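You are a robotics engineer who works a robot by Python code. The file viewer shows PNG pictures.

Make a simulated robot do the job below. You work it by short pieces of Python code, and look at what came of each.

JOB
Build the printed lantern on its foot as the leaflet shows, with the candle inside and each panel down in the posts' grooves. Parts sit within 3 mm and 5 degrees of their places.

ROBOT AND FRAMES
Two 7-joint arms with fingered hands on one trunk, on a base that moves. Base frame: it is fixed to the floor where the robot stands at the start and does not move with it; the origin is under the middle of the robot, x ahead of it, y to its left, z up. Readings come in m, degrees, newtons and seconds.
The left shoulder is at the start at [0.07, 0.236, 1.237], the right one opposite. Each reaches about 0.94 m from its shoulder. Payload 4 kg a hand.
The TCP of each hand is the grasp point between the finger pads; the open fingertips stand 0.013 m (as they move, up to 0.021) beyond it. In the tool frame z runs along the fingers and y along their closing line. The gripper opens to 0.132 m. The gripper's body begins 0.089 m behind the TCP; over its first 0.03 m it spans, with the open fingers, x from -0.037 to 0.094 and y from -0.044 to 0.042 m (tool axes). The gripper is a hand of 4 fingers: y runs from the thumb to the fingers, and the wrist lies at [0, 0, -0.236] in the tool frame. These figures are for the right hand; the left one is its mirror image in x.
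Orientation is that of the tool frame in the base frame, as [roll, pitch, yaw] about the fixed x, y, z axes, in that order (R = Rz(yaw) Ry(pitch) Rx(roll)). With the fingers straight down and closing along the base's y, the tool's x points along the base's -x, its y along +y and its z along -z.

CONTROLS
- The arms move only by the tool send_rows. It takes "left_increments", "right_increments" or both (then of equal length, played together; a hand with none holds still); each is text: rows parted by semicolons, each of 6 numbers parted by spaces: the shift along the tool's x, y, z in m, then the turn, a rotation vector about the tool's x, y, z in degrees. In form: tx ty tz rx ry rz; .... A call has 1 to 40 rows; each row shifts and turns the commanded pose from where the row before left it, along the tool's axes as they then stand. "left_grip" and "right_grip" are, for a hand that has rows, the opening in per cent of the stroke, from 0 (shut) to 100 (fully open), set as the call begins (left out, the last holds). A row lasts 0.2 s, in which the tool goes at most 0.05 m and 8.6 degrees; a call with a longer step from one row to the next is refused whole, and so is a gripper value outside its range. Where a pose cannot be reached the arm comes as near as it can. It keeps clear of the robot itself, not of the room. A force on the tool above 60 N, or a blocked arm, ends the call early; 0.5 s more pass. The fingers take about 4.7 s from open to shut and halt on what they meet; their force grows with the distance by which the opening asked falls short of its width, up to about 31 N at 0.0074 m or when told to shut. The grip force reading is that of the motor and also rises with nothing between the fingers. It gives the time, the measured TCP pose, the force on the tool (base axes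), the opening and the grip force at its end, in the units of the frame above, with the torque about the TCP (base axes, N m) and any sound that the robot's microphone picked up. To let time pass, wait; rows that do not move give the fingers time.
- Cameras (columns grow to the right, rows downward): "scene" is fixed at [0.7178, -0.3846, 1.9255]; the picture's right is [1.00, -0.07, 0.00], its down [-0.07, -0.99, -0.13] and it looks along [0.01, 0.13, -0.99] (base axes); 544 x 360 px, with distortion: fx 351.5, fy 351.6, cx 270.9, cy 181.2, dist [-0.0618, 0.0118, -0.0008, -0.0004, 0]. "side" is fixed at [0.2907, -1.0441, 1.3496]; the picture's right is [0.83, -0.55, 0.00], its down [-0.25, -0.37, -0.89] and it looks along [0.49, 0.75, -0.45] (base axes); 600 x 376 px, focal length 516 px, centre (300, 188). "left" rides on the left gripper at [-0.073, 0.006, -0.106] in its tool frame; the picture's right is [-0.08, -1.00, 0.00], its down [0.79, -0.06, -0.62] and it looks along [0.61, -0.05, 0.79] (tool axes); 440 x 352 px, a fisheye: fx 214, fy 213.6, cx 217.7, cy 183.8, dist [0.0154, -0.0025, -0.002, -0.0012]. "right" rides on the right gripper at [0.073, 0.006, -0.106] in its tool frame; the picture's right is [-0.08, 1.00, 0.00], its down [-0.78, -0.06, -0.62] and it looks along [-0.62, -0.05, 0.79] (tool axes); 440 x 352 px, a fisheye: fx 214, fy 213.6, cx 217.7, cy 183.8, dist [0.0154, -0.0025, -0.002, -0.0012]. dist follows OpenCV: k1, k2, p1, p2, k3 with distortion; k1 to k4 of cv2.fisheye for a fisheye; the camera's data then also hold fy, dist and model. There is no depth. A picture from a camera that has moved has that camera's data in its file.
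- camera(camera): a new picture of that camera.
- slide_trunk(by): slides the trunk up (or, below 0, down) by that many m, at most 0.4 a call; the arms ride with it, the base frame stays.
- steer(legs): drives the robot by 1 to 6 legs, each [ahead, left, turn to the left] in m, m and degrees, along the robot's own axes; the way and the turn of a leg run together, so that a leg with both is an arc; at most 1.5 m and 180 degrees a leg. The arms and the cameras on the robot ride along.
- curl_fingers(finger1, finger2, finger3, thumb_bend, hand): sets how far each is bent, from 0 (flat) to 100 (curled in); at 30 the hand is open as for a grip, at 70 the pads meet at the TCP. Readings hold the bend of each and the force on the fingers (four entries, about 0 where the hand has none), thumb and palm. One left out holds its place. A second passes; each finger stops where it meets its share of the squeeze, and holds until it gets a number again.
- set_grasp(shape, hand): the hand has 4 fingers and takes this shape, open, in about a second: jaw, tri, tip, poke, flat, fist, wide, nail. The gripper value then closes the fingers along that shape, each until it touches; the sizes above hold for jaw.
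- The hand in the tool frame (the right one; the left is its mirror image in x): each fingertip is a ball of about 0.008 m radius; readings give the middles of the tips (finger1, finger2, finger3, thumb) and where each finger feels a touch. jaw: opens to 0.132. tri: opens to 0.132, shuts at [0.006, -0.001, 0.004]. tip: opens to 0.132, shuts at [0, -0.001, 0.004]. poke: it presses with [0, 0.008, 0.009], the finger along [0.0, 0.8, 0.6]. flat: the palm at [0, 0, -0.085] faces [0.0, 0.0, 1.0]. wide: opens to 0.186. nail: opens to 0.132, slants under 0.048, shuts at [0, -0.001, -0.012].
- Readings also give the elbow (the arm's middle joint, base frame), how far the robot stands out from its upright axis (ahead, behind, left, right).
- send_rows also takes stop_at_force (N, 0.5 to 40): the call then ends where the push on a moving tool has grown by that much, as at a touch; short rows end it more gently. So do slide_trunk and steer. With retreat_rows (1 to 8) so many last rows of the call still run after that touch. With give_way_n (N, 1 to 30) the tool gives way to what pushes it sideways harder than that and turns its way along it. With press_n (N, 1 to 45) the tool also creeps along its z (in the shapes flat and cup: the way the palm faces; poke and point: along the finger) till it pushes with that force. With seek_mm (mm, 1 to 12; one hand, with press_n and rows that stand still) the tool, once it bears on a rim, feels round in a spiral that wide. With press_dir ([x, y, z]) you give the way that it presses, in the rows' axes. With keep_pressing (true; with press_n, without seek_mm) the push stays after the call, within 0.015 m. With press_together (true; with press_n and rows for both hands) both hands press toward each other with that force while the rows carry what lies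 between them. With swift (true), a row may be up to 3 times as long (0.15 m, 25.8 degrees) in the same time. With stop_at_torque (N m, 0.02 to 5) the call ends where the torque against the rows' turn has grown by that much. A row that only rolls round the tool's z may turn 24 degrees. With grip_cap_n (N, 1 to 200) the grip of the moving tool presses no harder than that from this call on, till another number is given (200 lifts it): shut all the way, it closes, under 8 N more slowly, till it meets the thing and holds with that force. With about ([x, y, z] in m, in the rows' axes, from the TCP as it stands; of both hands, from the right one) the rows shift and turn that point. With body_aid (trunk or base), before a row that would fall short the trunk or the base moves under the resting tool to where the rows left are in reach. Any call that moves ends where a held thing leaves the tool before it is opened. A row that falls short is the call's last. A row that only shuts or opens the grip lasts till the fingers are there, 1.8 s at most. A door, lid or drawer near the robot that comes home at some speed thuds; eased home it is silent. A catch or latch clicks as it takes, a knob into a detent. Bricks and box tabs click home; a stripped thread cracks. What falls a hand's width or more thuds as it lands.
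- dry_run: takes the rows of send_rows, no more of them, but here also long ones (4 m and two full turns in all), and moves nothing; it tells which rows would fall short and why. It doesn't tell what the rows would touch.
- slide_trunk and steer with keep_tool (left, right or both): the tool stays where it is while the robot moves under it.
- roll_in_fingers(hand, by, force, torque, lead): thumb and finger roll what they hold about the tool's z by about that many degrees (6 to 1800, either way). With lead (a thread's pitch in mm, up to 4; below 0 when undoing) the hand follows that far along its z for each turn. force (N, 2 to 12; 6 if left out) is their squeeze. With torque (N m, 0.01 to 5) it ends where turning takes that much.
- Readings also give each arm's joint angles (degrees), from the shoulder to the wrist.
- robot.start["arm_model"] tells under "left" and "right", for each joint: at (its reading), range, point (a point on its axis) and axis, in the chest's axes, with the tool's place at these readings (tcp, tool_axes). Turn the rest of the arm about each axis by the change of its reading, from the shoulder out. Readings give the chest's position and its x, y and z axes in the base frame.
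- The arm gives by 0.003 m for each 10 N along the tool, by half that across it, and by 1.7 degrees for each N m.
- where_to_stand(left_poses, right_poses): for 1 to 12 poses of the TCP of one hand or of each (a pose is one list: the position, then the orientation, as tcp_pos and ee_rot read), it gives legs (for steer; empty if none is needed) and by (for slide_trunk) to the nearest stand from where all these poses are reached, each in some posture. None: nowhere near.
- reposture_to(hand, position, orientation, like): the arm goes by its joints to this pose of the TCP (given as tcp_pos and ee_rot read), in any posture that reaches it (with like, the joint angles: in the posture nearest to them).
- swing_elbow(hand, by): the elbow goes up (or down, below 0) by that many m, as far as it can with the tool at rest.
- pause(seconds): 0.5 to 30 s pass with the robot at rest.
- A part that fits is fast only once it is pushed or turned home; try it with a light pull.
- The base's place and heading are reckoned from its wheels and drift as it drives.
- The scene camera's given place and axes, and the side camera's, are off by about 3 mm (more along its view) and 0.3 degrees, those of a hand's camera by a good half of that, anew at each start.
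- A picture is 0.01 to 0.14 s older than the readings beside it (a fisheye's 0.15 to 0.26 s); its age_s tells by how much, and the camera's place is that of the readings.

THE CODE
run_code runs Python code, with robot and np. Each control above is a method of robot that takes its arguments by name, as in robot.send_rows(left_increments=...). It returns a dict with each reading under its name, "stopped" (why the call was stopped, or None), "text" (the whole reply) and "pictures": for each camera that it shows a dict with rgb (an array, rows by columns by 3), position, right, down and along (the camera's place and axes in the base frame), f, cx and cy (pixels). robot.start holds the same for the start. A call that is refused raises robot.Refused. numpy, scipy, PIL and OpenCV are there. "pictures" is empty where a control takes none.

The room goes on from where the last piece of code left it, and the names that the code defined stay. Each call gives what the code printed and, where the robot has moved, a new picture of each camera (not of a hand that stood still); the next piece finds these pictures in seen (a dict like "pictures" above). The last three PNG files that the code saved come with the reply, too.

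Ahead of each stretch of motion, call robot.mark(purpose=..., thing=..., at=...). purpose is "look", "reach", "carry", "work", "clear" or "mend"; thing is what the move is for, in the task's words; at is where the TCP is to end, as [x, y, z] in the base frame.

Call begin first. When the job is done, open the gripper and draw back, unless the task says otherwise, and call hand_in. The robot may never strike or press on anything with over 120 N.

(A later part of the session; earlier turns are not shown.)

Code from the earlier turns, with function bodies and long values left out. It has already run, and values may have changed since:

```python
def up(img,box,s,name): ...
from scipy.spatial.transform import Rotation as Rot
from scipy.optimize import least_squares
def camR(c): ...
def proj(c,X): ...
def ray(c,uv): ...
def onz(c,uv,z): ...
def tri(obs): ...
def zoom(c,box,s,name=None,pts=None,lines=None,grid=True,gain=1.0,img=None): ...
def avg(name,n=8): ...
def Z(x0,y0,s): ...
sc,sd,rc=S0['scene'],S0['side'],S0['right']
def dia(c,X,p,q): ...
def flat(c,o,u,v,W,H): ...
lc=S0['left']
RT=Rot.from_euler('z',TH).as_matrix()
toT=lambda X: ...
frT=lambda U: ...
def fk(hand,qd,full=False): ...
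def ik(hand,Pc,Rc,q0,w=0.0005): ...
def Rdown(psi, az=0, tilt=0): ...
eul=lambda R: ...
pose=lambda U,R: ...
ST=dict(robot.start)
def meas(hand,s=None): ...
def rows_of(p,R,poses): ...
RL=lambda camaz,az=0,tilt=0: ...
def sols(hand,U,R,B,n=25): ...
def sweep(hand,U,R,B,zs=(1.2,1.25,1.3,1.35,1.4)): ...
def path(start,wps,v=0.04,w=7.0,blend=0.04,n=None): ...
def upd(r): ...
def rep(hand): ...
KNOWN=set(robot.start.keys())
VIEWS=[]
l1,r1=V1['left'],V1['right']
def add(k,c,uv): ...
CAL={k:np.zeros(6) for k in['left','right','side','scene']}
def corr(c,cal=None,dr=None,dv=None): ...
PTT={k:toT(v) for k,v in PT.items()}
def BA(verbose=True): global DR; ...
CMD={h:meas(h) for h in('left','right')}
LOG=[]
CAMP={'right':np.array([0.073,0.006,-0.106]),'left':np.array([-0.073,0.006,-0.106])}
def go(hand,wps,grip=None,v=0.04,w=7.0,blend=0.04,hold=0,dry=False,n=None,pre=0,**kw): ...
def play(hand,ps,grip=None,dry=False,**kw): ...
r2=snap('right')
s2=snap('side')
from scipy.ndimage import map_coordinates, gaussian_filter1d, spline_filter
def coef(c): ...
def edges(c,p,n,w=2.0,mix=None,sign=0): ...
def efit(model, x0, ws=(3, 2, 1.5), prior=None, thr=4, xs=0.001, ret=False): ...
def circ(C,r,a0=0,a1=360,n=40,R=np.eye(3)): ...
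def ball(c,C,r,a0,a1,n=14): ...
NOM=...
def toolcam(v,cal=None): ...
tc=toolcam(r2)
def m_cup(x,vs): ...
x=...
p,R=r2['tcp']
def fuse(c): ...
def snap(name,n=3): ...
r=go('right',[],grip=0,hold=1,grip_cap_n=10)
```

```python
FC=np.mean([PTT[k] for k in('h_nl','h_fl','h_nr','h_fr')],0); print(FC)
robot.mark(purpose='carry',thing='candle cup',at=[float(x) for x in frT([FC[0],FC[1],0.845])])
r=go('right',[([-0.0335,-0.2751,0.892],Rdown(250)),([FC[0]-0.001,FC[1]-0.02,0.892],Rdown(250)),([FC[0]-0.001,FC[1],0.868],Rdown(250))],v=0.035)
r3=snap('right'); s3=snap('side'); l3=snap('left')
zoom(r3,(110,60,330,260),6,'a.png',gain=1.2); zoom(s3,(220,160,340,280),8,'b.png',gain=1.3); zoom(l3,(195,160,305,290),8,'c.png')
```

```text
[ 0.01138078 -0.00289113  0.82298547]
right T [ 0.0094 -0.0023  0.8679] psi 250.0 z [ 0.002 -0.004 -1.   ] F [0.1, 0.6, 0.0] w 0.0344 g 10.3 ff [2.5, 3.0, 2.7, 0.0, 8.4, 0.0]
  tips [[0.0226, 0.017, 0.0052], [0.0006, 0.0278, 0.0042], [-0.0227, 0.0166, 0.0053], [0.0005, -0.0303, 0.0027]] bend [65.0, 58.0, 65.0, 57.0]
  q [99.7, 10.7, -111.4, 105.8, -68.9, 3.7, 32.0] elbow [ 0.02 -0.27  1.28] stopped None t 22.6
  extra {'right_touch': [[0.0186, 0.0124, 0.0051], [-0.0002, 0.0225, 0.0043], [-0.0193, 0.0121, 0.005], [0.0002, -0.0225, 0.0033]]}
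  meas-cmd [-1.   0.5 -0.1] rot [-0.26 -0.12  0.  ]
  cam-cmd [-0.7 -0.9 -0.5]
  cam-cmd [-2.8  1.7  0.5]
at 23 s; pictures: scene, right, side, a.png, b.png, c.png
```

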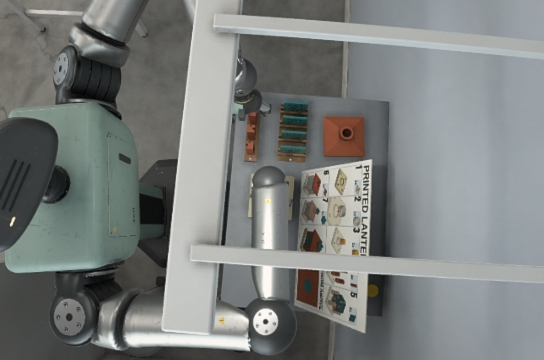

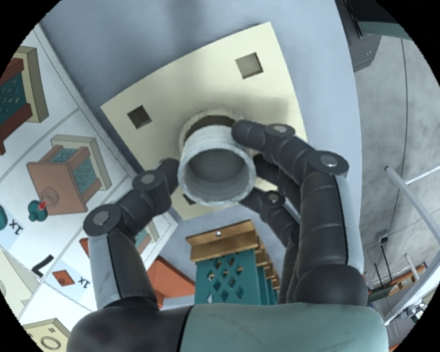

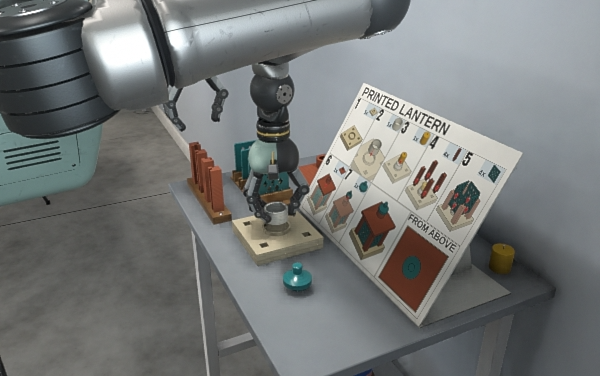

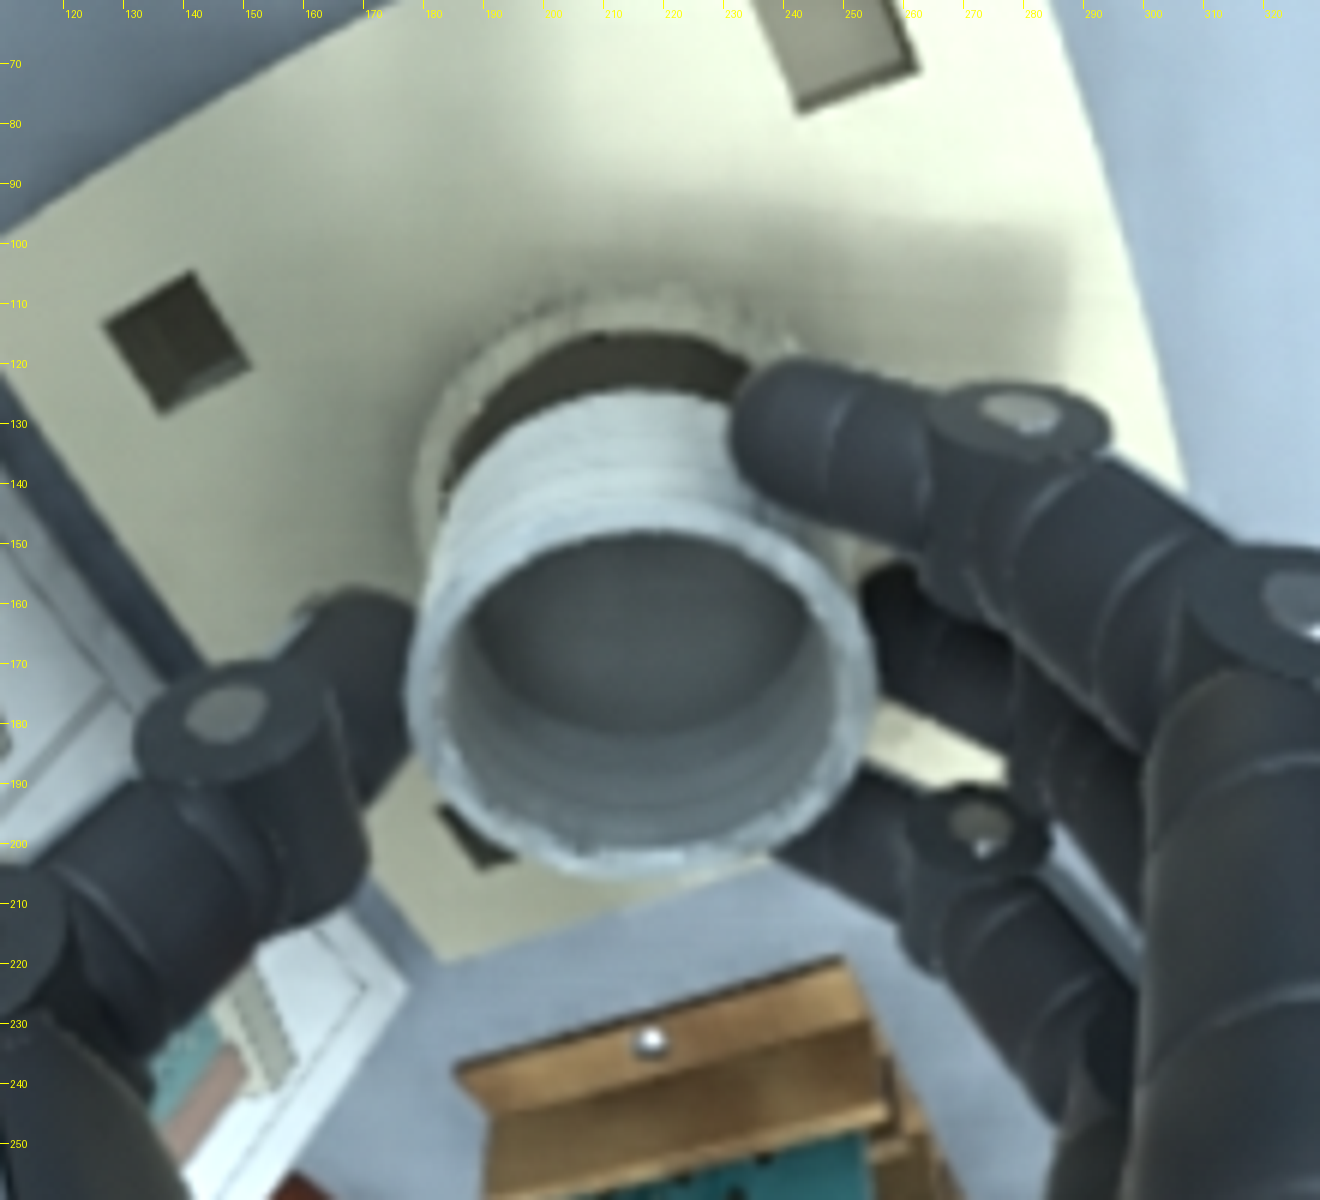

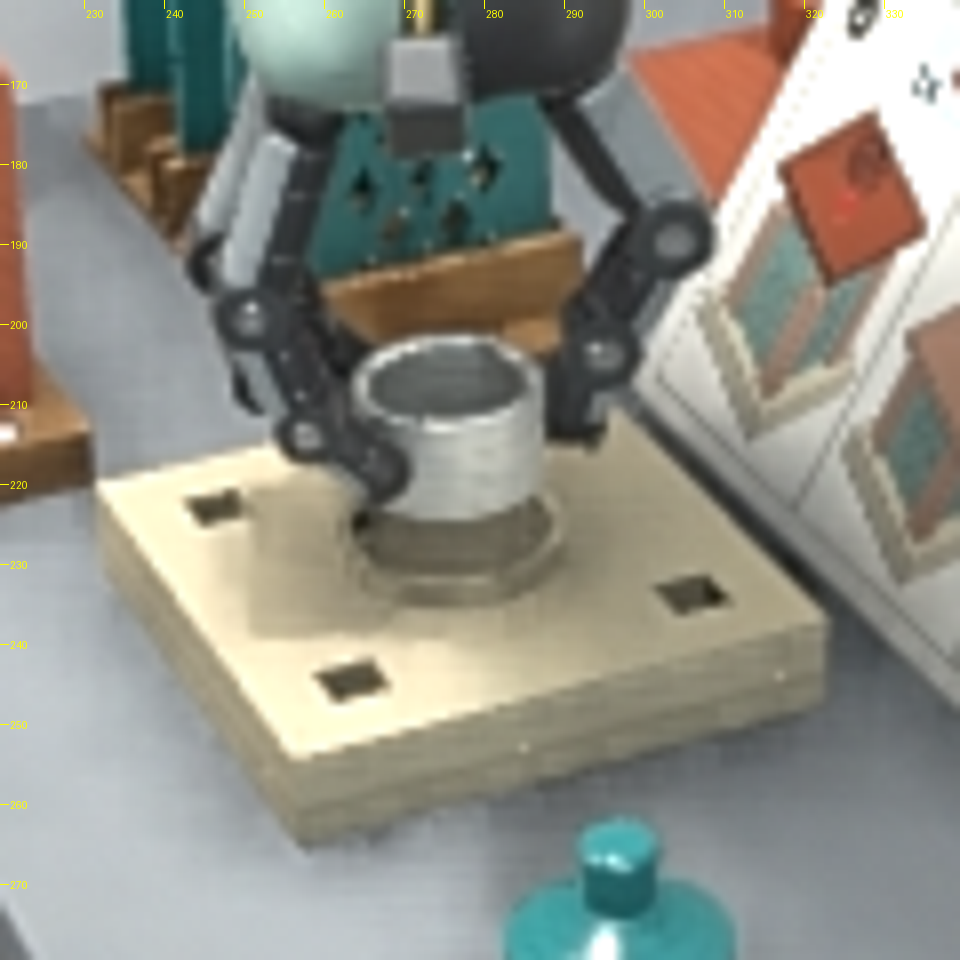

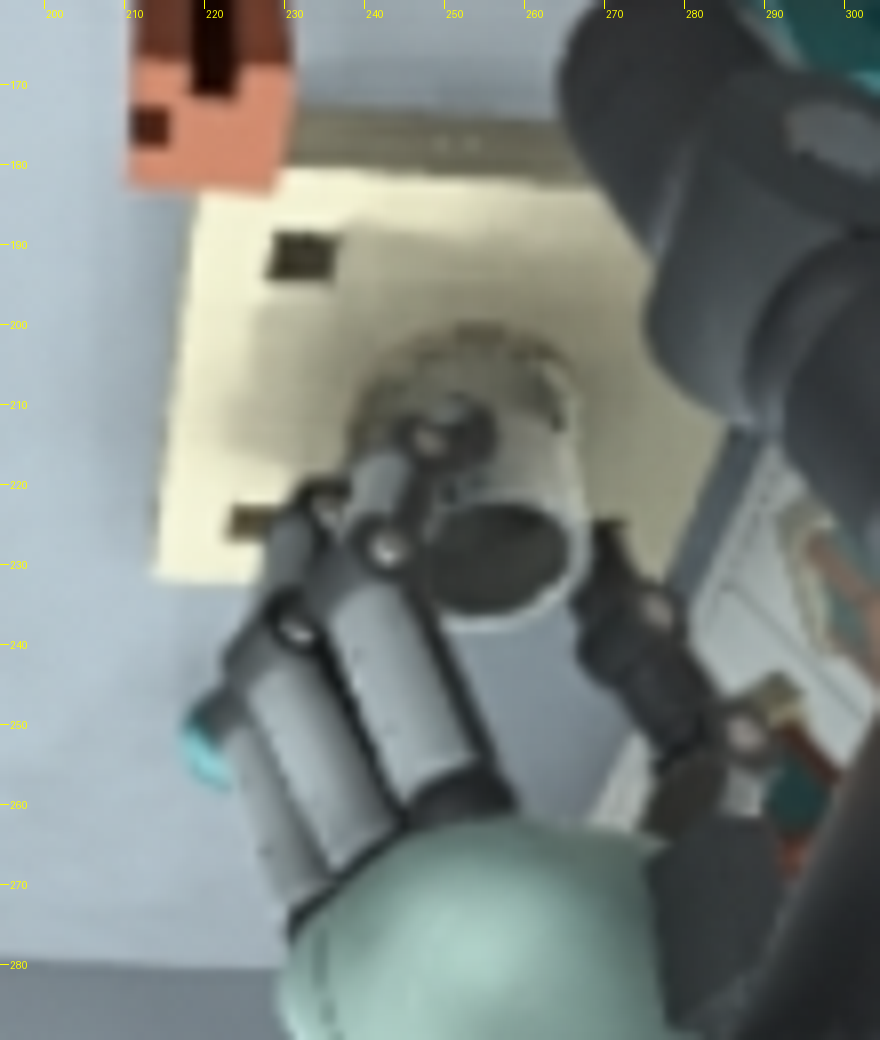

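```python
def seg(A,B,n=10,m=0.1):
    A=np.asarray(A,float);B=np.asarray(B,float); t=np.linspace(m,1-m,n)[:,None]; return A+t*(B-A),np.tile((B-A)/np.linalg.norm(B-A),(n,1))
def sq(cx,cy,h,n,m):
    Xs=[];Ts=[];Os=[]
    for o in([1,0],[0,1],[-1,0],[0,-1]):
        o=np.array(o+[0.]);t=np.array([-o[1],o[0],0]); c0=np.array([cx,cy,0]); X,T=seg(c0+h*(o-t),c0+h*(o+t),n,m); Xs.append(X);Ts.append(T);Os.append(np.tile(o,(n,1)))
    return np.vstack(Xs),np.vstack(Ts),np.vstack(Os)
FD=[0.068,0.044,0.00725]
def foot_local(d):
    parts=[sq(0,0,d[0],24,0.04)]
    for su in(-1,1):
        for sv in(-1,1):
            X,T,Oo=sq(su*d[1],sv*d[1],d[2],6,0.22); parts.append((X,T,-Oo))
    return [np.vstack([p[i] for p in parts]) for i in range(3)]
def col(v,p): return np.stack([map_coordinates(co,[p[:,1],p[:,0]],order=3,prefilter=False,mode='constant') for co in coef(v)],-1)
def cream(C): 
    s=C.sum(1)+1e-6; return (C[:,1]>70)&((C[:,1]-C[:,2])/s>0.012)&(np.abs(C[:,0]-C[:,1])/s<0.05)
Rz=lambda a:Rot.from_euler('z',a).as_matrix()
def side_cols(v,c,X,Oo,px=2.5):
    p=proj(c,X); n=proj(c,X+1e-4*Oo)-p; n/=np.linalg.norm(n,axis=1)[:,None]; return col(v,p-px*n),col(v,p+px*n)
def foot_vis(v,c,x):
    X,T,Oo=foot_local(FD); R=Rz(x[3]); ci,co=side_cols(v,c,X@R.T+x[:3],Oo@R.T,3); return cream(ci)&(~cream(co)|(co.sum(1)<0.8*ci.sum(1)))
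def m_foot(v,c,x,k,d=None):
    X,T,Oo=foot_local(FD if d is None else d); R=Rz(x[3]); return [(v,c,X[k]@R.T+x[:3],T[k]@R.T,dict(out=Oo[k]@R.T,mix=[.8,.7,-.3],sign=-1))]
FOOT=np.array(list(FC)+[0.0])
def fit_foot(v,zs=0.002):
    c=corr(v); x=FOOT.copy()
    for ws in((4,3),(2,1.5)):
        k=foot_vis(v,c,x); x,i=efit(lambda x:m_foot(v,c,x,k),x,ws=ws,prior=lambda x:[(x[2]-FOOT[2])/zs])
    print('foot',x[:3].round(4),'yaw %.2f'%np.degrees(x[3]),'rms %.2f'%i['rms'],i['n'],(i['sg']*1e3).round(2)); v['foot']=x; v['fk']=k; return x
xf=fit_foot(r3); c3=corr(r3)
x,i=efit(lambda x:m_foot(r3,c3,x,r3['fk'],[x[4],0.044,x[5]]),list(xf)+[0.068,0.00725],ws=(2,1.5)); print(x.round(5),i['rms'])
FD=[x[4],0.044,x[5]]; xf=fit_foot(r3)
for v in(r1,l1,sd,sc): fit_foot(v)
def m_cup2(x):
    out=[]
    X,T,d=circ(x[:3],x[4],190,350); out.append((r3,c3,X,T,dict(out=d,mix=[.5,.5,.5],sign=1)))
    X,T,d=circ(x[:3],x[3],-25,200); out.append((r3,c3,X,T,dict(out=d,mix=[0,0,1],sign=-1)))
    X,T,d=circ(x[:3]-[0,0,x[5]],x[3],228,325); out.append((r3,c3,X,T,dict(out=d,mix=[0,0,1],sign=-1)))
    return out
xc,i=efit(m_cup2,[0.0105,-0.003,0.8705,0.023,0.019,0.025],ws=(4,2,1.5)); print('cup',xc.round(4),i['rms'],(i['sg']*1e3).round(1))
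xc,i=efit(m_cup2,[0.0105,-0.003,0.8705,0.023,0.019,0.025],ws=(4,2,1.5),prior=lambda x:[(x[3]-0.023)/1e-5]); print('cup',xc.round(4),i['rms'],(i['sg']*1e3).round(1))
zoom(c3,(90,10,330,230),6,'a.png',pts=np.vstack([m[2] for m in m_cup2(xc)+m_foot(r3,c3,xf,r3['fk'])]),lines=[circ(xf[:3]+[0,0,0.005],r_)[0] for r_ in(0.0243,0.028)])
```

```text
foot [ 0.0109 -0.0027  0.8257] yaw -0.25 rms 0.18 125 [0.04 0.04 0.09 0.7 ]
[ 0.01097 -0.00261  0.82535 -0.0042   0.06816  0.00741] 0.1358771148314194
foot [ 0.011  -0.0026  0.8253] yaw -0.24 rms 0.14 125 [0.04 0.03 0.08 0.67]
foot [ 0.0112 -0.0025  0.8236] yaw -0.30 rms 0.18 193 [0.1  0.37 0.23 1.51]
foot [ 0.0113 -0.0032  0.8225] yaw 0.09 rms 0.29 151 [0.12 0.39 0.38 1.97]
foot [ 0.011  -0.0037  0.8234] yaw -0.29 rms 0.15 193 [0.37 0.88 0.58 1.64]
foot [ 0.0115 -0.0029  0.8229] yaw -0.23 rms 0.11 193 [0.11 0.14 1.17 1.82]
cup [ 0.4031  0.8304 -0.3897  0.3151  0.2639  0.322 ] 0.30677579198059063 [0.6 0.4 1.1 0.8 0.9 4.1]
cup [ 0.0101 -0.0034  0.8746  0.023   0.0193  0.0235] 0.3046239415145088 [0.1 0.2 0.2 0.  0.1 0.3]
at 23 s; pictures: a.png
```

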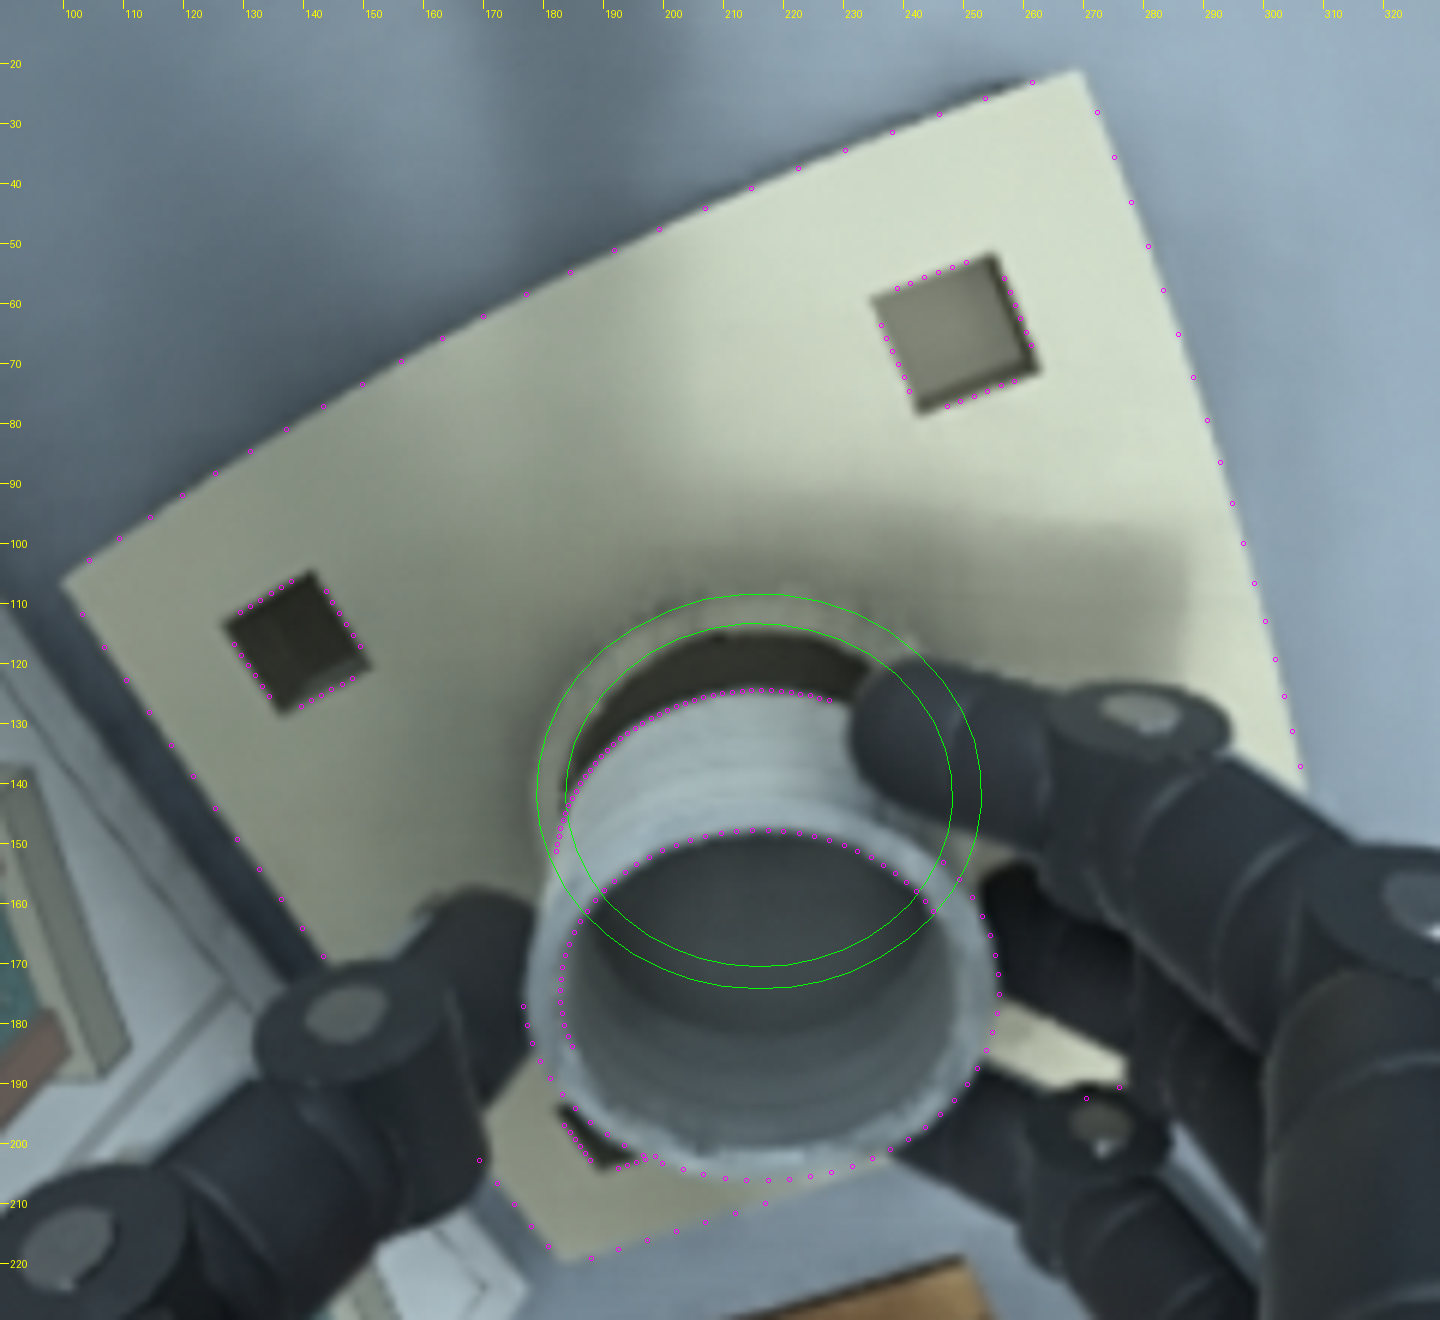

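```python
def cT(h): return toT(CMD[h][0])
u0=cT('right')+[0.0009,0.0005,0]
r=go('right',[([u0[0],u0[1],0.856],Rdown(250)),([u0[0],u0[1],0.839],Rdown(250))],v=0.004,stop_at_force=3)
r4=snap('right'); s4=snap('side')
zoom(r4,(110,60,330,260),5,'a.png',gain=1.2); zoom(s4,(220,160,340,280),8,'b.png',gain=1.3)
xf=fit_foot(r4)
```

```text
right T [ 0.0114 -0.002   0.8497] psi 250.0 z [ 0.002 -0.004 -1.   ] F [-0.7, 0.1, 1.1] w 0.0344 g 10.3 ff [3.2, 3.3, 3.3, 0.1, 8.7, 0.0]
  tips [[0.0226, 0.017, 0.0052], [0.0006, 0.0278, 0.0042], [-0.0227, 0.0166, 0.0053], [0.0005, -0.0303, 0.0027]] bend [65.0, 58.0, 65.0, 57.0]
  q [97.8, 10.1, -112.5, 104.1, -68.0, 2.2, 30.9] elbow [ 0.02 -0.26  1.27] stopped stopped in row 8 (right hand): the force on the tool changed by as much as was asked; the commanded pose now lies on the row's line, as far along as the tool got t 24.6
  extra {'right_touch': [[0.019, 0.0129, 0.0048], [-0.0004, 0.0224, 0.0042], [-0.0188, 0.0136, 0.0052], [-0.0006, -0.0227, 0.0031]], 'stopped in row 8 (right hand)': "the force on the tool changed by as much as was asked; the commanded pose now lies on the row's line, as far along as the tool got"}
  meas-cmd [ 0.1  0.4 10.7] rot [-0.26 -0.12  0.  ]
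  CMD reset
  cam-cmd [-0.8  0.6  1.2]
foot [ 1.050e-02 -5.000e-04  8.254e-01] yaw -0.28 rms 0.19 142 [0.04 0.03 0.07 0.59]
at 25 s; pictures: scene, right, side, a.png, b.png
```

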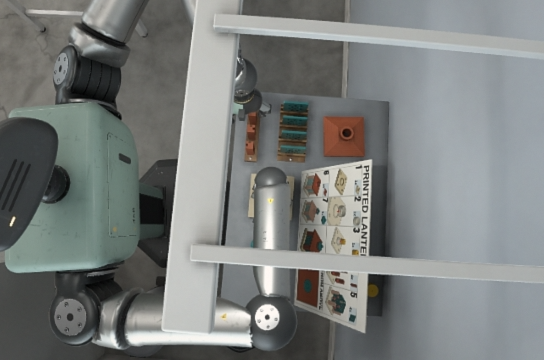

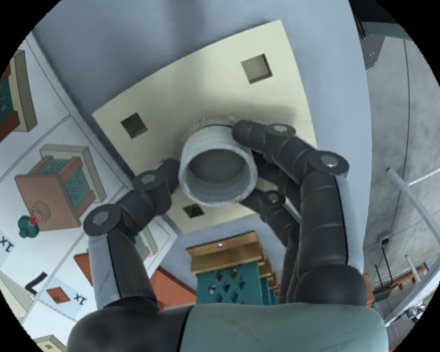

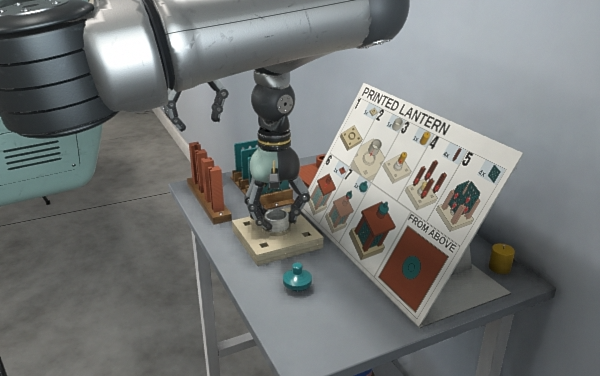

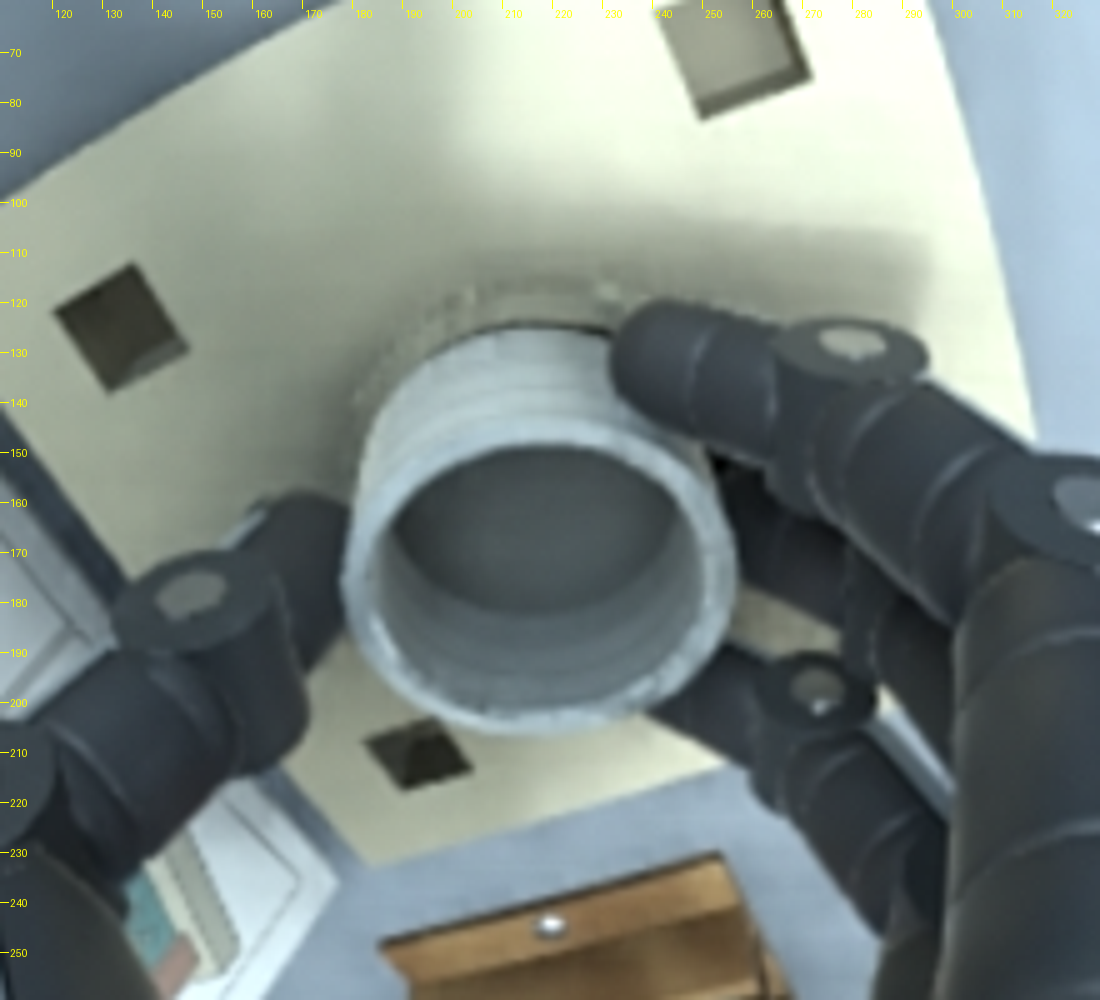

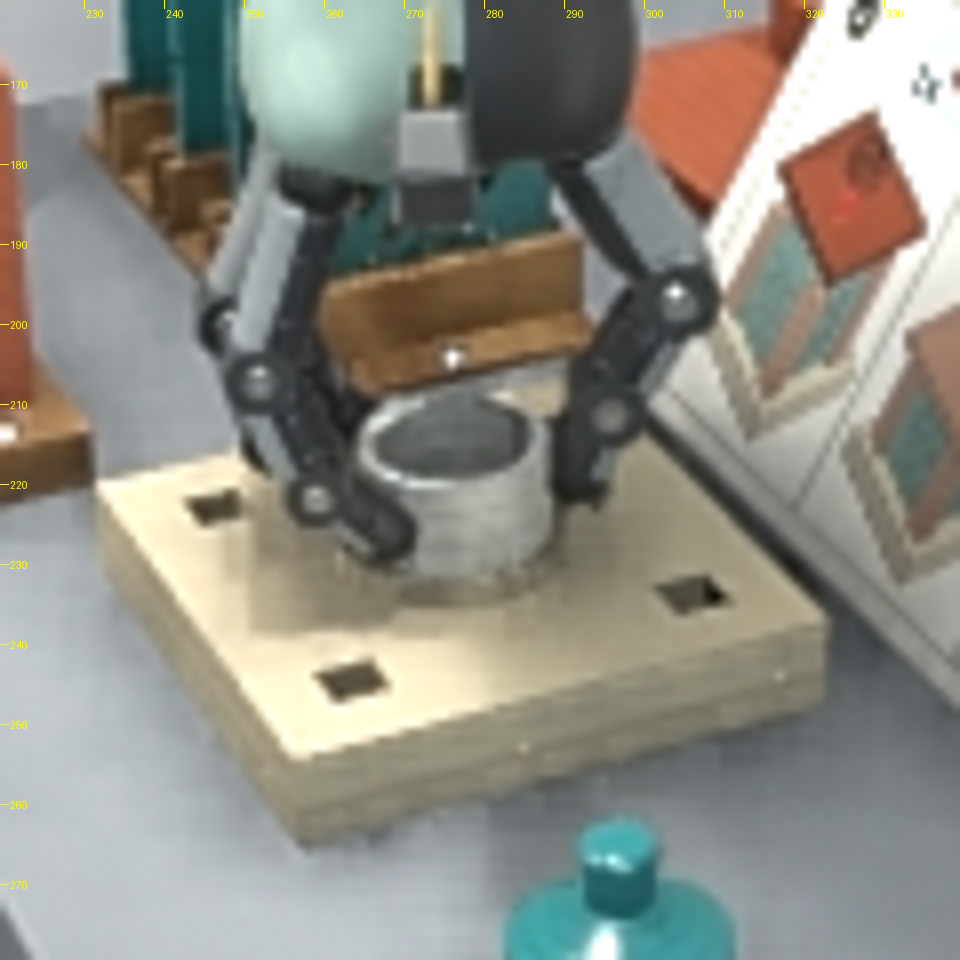

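```python
print(ST['right_wrist_torque'])
def m_cup3(v,c,x):
    out=[]
    X,T,d=circ(x[:3],x[4],190,350); out.append((v,c,X,T,dict(out=d,mix=[.5,.5,.5],sign=1)))
    X,T,d=circ(x[:3],x[3],-25,200); out.append((v,c,X,T,dict(out=d,mix=[0,0,1],sign=-1)))
    return out
for v in(r3,r4):
    c=corr(v); p0=toT(v['tcp'][0])
    for rr in(0.023,0.0235):
        xc,i=efit(lambda x:m_cup3(v,c,x),list(p0+[0,0,0.006])+[0.023,0.0193],ws=(4,2,1.5),prior=lambda x:[(x[3]-rr)/1e-5]); print('cup-foot',((xc[:3]-v['foot'][:3])*1e3).round(1),xc[3:].round(4),i['rms'])
    print('cam-foot',((c['position']-v['foot'][:3])*1e3).round(1),c['along'].round(4))
# ring and cup sizes from the earlier views
for v in(r1,l1,sd,sc):
    c=corr(v); f0=v['foot']
    def m(x):
        out=[]
        X,T,d=circ(f0[:3]+[x[0],x[1],x[2]],x[3]); out.append((v,c,X,T,dict(out=d,mix=[.5,.5,.5],sign=1)))
        X,T,d=circ(f0[:3]+[x[0],x[1],x[2]],x[4]); out.append((v,c,X,T,dict(out=d,mix=[.5,.5,.5],sign=-1)))
        return out
    x,i=efit(m,[0,0,0.005,0.024,0.028],ws=(1.5,1.2),prior=lambda x:[x[0]/3e-4,x[1]/1e-5]); print(v['name'],(x*1e3).round(1),i['rms'])
c=corr(r3)
def m(x):
    X,T,d=circ(r3['foot'][:3]+[0,0,x[0]],x[1],220,325); return [(r3,c,X,T,dict(out=d,mix=[.5,.5,.5],sign=1))]
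print(efit(m,[0.005,0.024])[0])
zoom(r4,(165,105,270,215),12,'a.png',gain=1.3)
```

```text
[0.01, -0.01, -0.02]
cup-foot [-0.8 -0.4 48.9] [0.023  0.0194] 0.3428732825799509
cup-foot [-0.1  1.1 46.7] [0.0235 0.0199] 0.3428731085843313
cam-foot [-31.9 -66.5 148.8] [ 0.2549  0.5574 -0.7902]
cup-foot [ 0.5 -1.3 32. ] [0.023  0.0192] 0.419579068870576
cup-foot [ 1.2  0.1 29.8] [0.0235 0.0196] 0.41957906377841914
cam-foot [-29.9 -67.2 131.4] [ 0.2552  0.5568 -0.7905]
right [ 0.1 -0.   7.1 22.8 28.5] 0.3277037543003188
left [-0.1 -0.   7.1 23.5 28.4] 0.21432173809912497
side [-0.1  0.   6.7 23.2 28.1] 0.24100780563948868
scene [-0.3  0.   8.2 23.5 28.4] 0.11484937038101803
[0.00720967 0.02421732]
at 25 s; pictures: a.png
```

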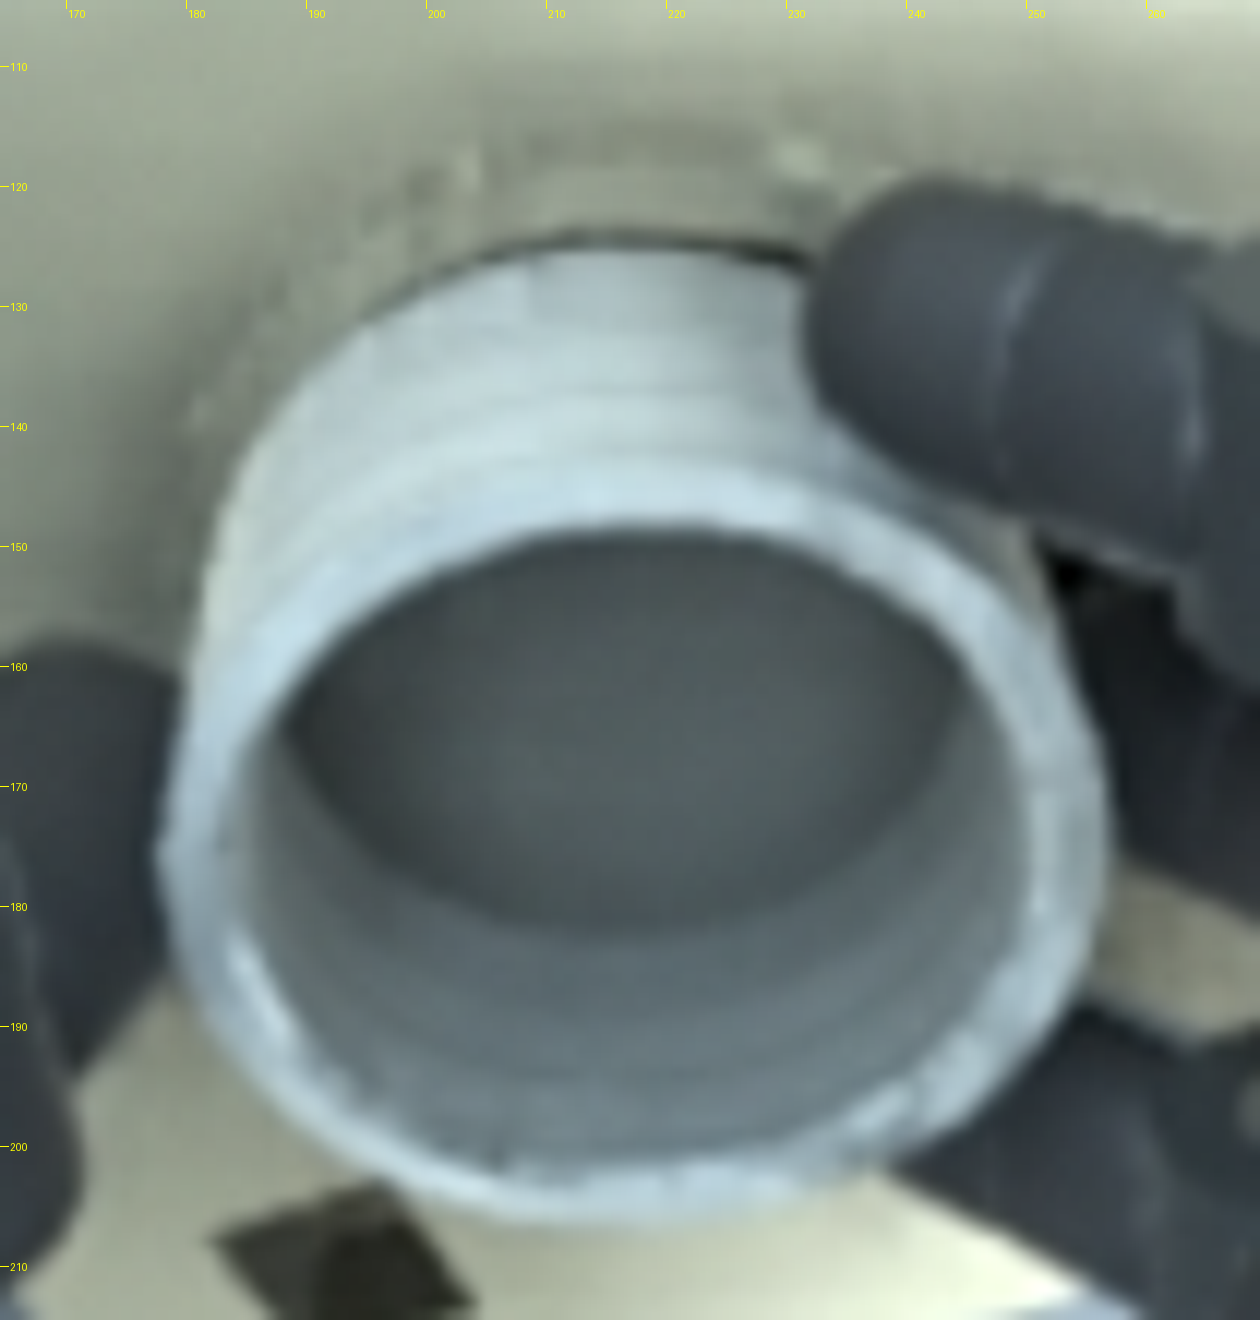

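```python
robot.mark(purpose='work',thing='candle cup',at=[float(x) for x in frT([FC[0],FC[1],0.8425])])
r=go('right',[(cT('right')+[-0.0011,0.0006,0],Rdown(250))],n=4,hold=4,press_n=3)
r5=snap('right'); xf=fit_foot(r5); c=corr(r5)
print('cam-foot',((c['position']-xf[:3])*1e3).round(1))
zoom(r5,(110,60,330,260),5,'a.png',gain=1.2)
```

```text
right T [ 0.011  -0.0014  0.8483] psi 250.0 z [ 0.004 -0.005 -1.   ] F [0.5, 1.0, 2.0] w 0.0344 g 9.9 ff [3.3, 3.3, 3.4, 0.0, 9.1, 0.0]
  tips [[0.0226, 0.017, 0.0052], [0.0006, 0.0278, 0.0042], [-0.0227, 0.0166, 0.0053], [0.0005, -0.0303, 0.0027]] bend [65.0, 58.0, 65.0, 57.0]
  q [97.7, 10.1, -112.5, 104.2, -68.0, 2.0, 31.0] elbow [ 0.02 -0.27  1.27] stopped None t 26.4
  extra {'left_mean force': [-0.01, -0.13, -0.07], 'right_mean force': [-0.43, 0.63, 2.37], 'right_touch': [[0.0184, 0.013, 0.005], [0.0003, 0.0225, 0.0046], [-0.0191, 0.0126, 0.0051], [0.0009, -0.0228, 0.0024]]}
  meas-cmd [ 0.7 -0.  -1.4] rot [-0.29 -0.21  0.  ]
  CMD reset
  cam-cmd [-0.   0.2  1.5]
foot [ 1.110e-02 -2.000e-04  8.247e-01] yaw -0.23 rms 0.22 142 [0.04 0.03 0.07 0.58]
cam-foot [-30.7 -67.1 130.8]
at 26 s; pictures: scene, side, a.png
```

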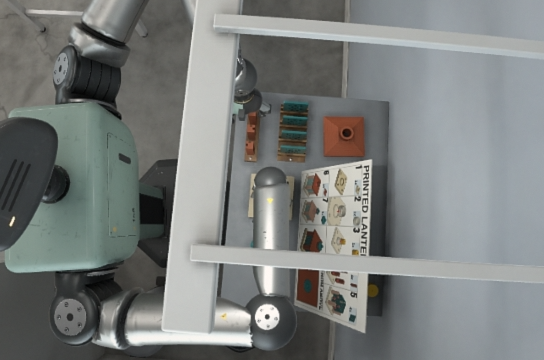

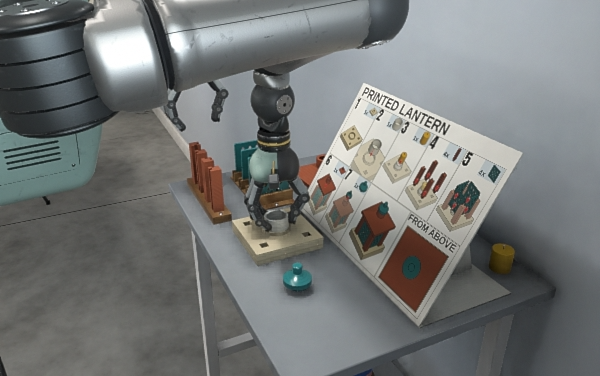

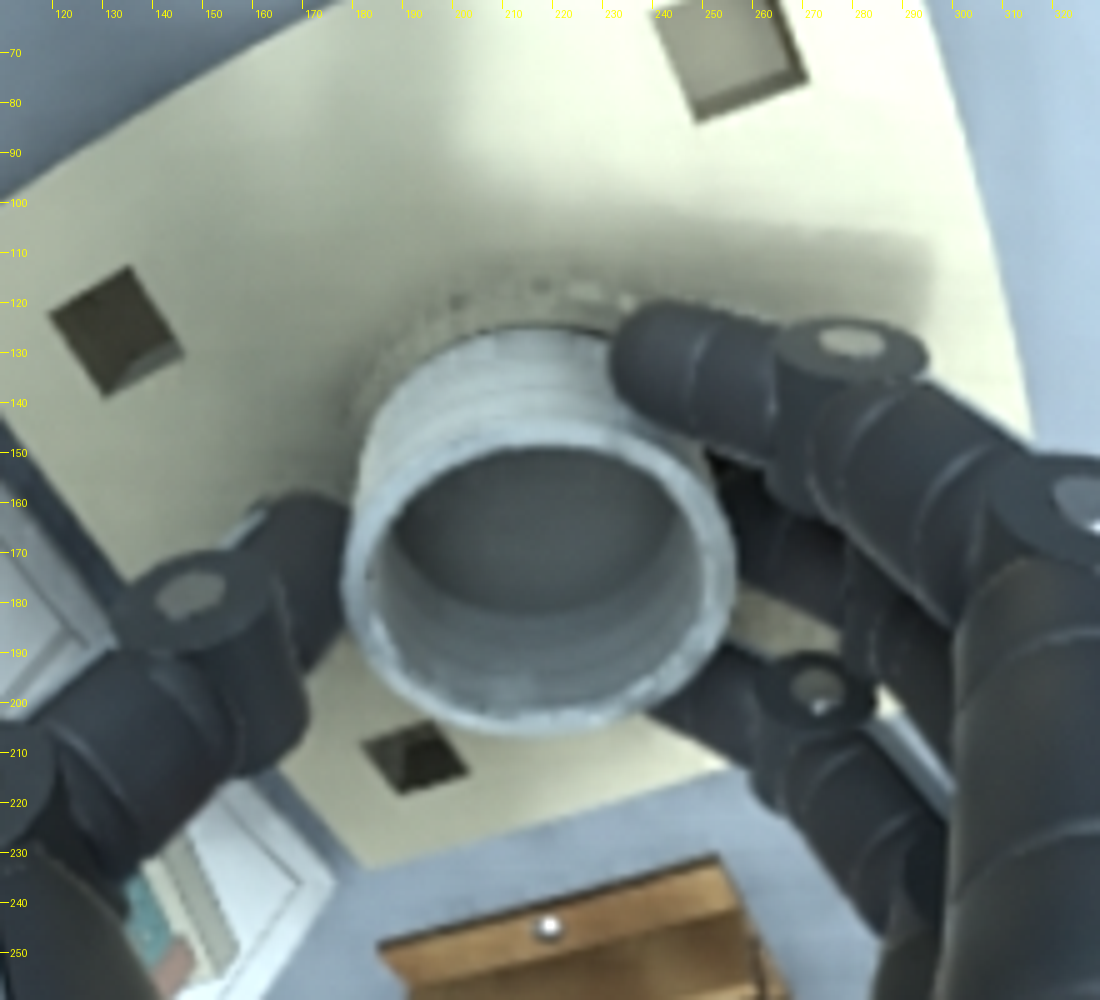

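```python
print(np.array(ST['right_wrist_torque'])@RT)
r=go('right',[],hold=3,press_n=4,seek_mm=2)
print([l for l in r['text'].split('\n') if not l.startswith(('left_','right_','chest','stands','robot','trunk'))])
r5=snap('right'); xf=fit_foot(r5); c=corr(r5)
print('cam-foot',((c['position']-xf[:3])*1e3).round(1))
zoom(r5,(110,60,330,260),5,'a.png',gain=1.2)
```

```text
[-0.04275161 -0.05632317 -0.02      ]
right T [ 0.01   -0.0021  0.846 ] psi 250.1 z [-0.056  0.013 -0.998] F [3.4, 0.2, 2.8] w 0.0344 g 9.8 ff [3.0, 2.6, 5.2, 0.0, 11.1, 0.0]
  tips [[0.0226, 0.0156, 0.0054], [0.0006, 0.0278, 0.0042], [-0.0223, 0.0154, 0.0046], [-0.0003, -0.0308, 0.0036]] bend [65.0, 58.0, 65.0, 57.0]
  q [96.0, 11.6, -111.3, 102.2, -68.0, 4.5, 27.8] elbow [ 0.02 -0.27  1.26] stopped None t 42.9
  extra {'left_mean force': [0.01, 0.01, -0.01], 'right_mean force': [0.32, -0.35, 1.93], 'right_touch': [[0.0189, 0.0123, 0.0048], [0.0003, 0.0209, 0.0046], [-0.0187, 0.0136, 0.0072], [0.0003, -0.0239, 0.0045]], 'the right tool went since the first touch': [-0.0012, 0.0002, -0.0034]}
  meas-cmd [-1.  -0.6 -2.3] rot [0.75 3.24 0.09]
  CMD reset
['t: 42.9', "right joints allow a turn about the tool's z of: [150.0, -210.0]", 'the right tool went since the first touch: [-0.0012, 0.0002, -0.0034]']
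  cam-cmd [ 5.9 -0.7  1.1]
foot [ 1.080e-02 -5.000e-04  8.254e-01] yaw -0.09 rms 0.17 100 [0.04 0.11 0.07 0.96]
cam-foot [-25.2 -68.9 127.8]
at 43 s; pictures: scene, right, side, a.png
```

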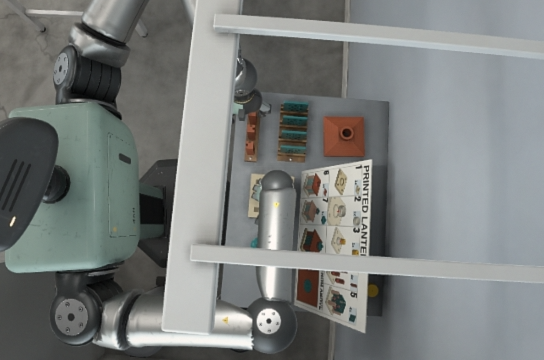

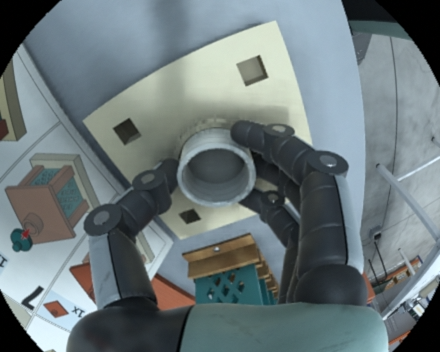

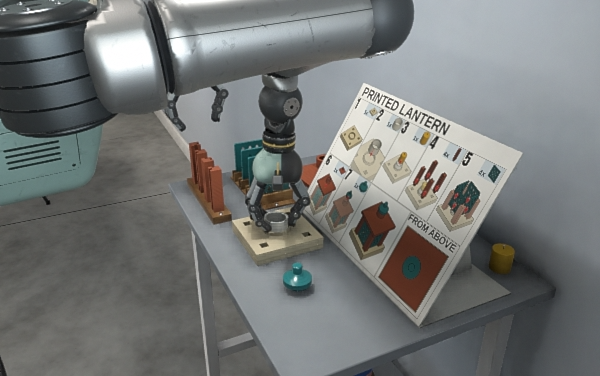

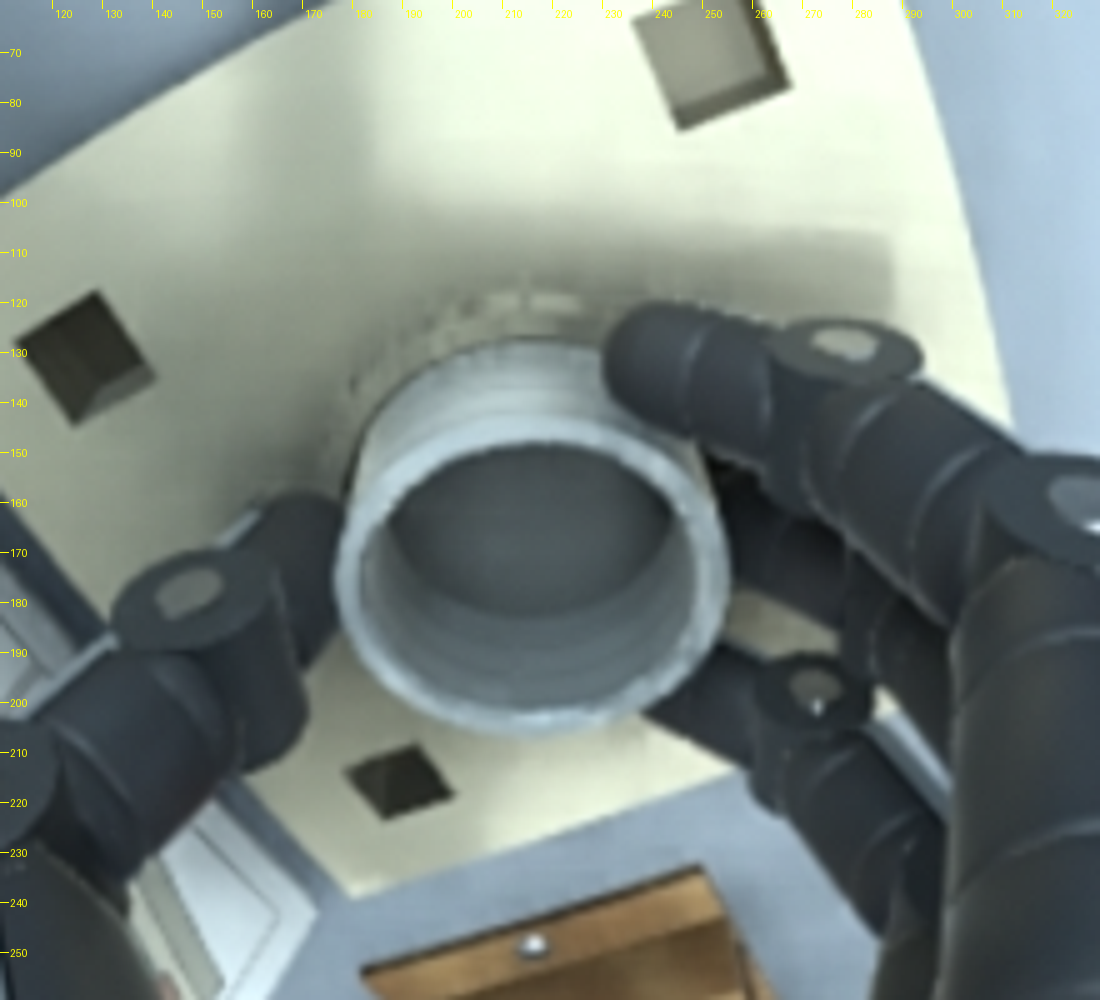

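```python
CMD['right']=meas('right')
robot.mark(purpose='clear',thing='candle cup',at=[float(x) for x in frT([FC[0],FC[1],0.89])])
r=go('right',[],hold=1,grip=0.054)
r6=snap('right'); xf=fit_foot(r6); c=corr(r6); s6=snap('side')
for rr in(0.023,0.0235):
    xc,i=efit(lambda x:m_cup3(r6,c,x),list(xf[:3]+[0,0,0.024])+[0.023,0.0193],ws=(4,2,1.5),prior=lambda x:[(x[3]-rr)/1e-5]); print('cup-foot',((xc[:3]-xf[:3])*1e3).round(1),xc[3:].round(4),i['rms'])
zoom(c,(110,60,330,260),5,'a.png',gain=1.2,lines=[circ(xf[:3]+[0,0,0.024],0.0233)[0]]); zoom(s6,(240,180,320,260),12,'b.png',gain=1.3)
```

```text
right T [ 0.0098 -0.0023  0.8462] psi 250.1 z [-0.057  0.011 -0.998] F [0.8, 0.4, -0.3] w 0.0555 g 0.1 ff [0.0, 0.0, 0.1, 0.0, 0.0, 0.0]
  tips [[0.023, 0.0344, 0.005], [-0.0001, 0.0359, 0.005], [-0.0225, 0.0354, 0.0052], [0.0005, -0.0376, 0.004]] bend [54.0, 53.0, 54.0, 53.0]
  q [96.0, 11.5, -111.3, 102.2, -68.0, 4.6, 27.8] elbow [ 0.02 -0.27  1.26] stopped None t 45.0
  extra {'left_mean force': [0.16, 0.07, -0.04], 'right_mean force': [0.52, 0.13, 0.2]}
  meas-cmd [-0.2 -0.2  0.2] rot [-0.09  0.03  0.  ]
  cam-cmd [-0.4  0.7  0.7]
foot [ 1.080e-02 -4.000e-04  8.255e-01] yaw -0.05 rms 0.23 108 [0.05 0.09 0.07 1.01]
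cup-foot [-0.5 -1.1 26.7] [0.023  0.0193] 0.17300441071901615
cup-foot [ 0.   0.4 24.5] [0.0235 0.0197] 0.17300437699005608
at 45 s; pictures: scene, right, side, a.png, b.png
```

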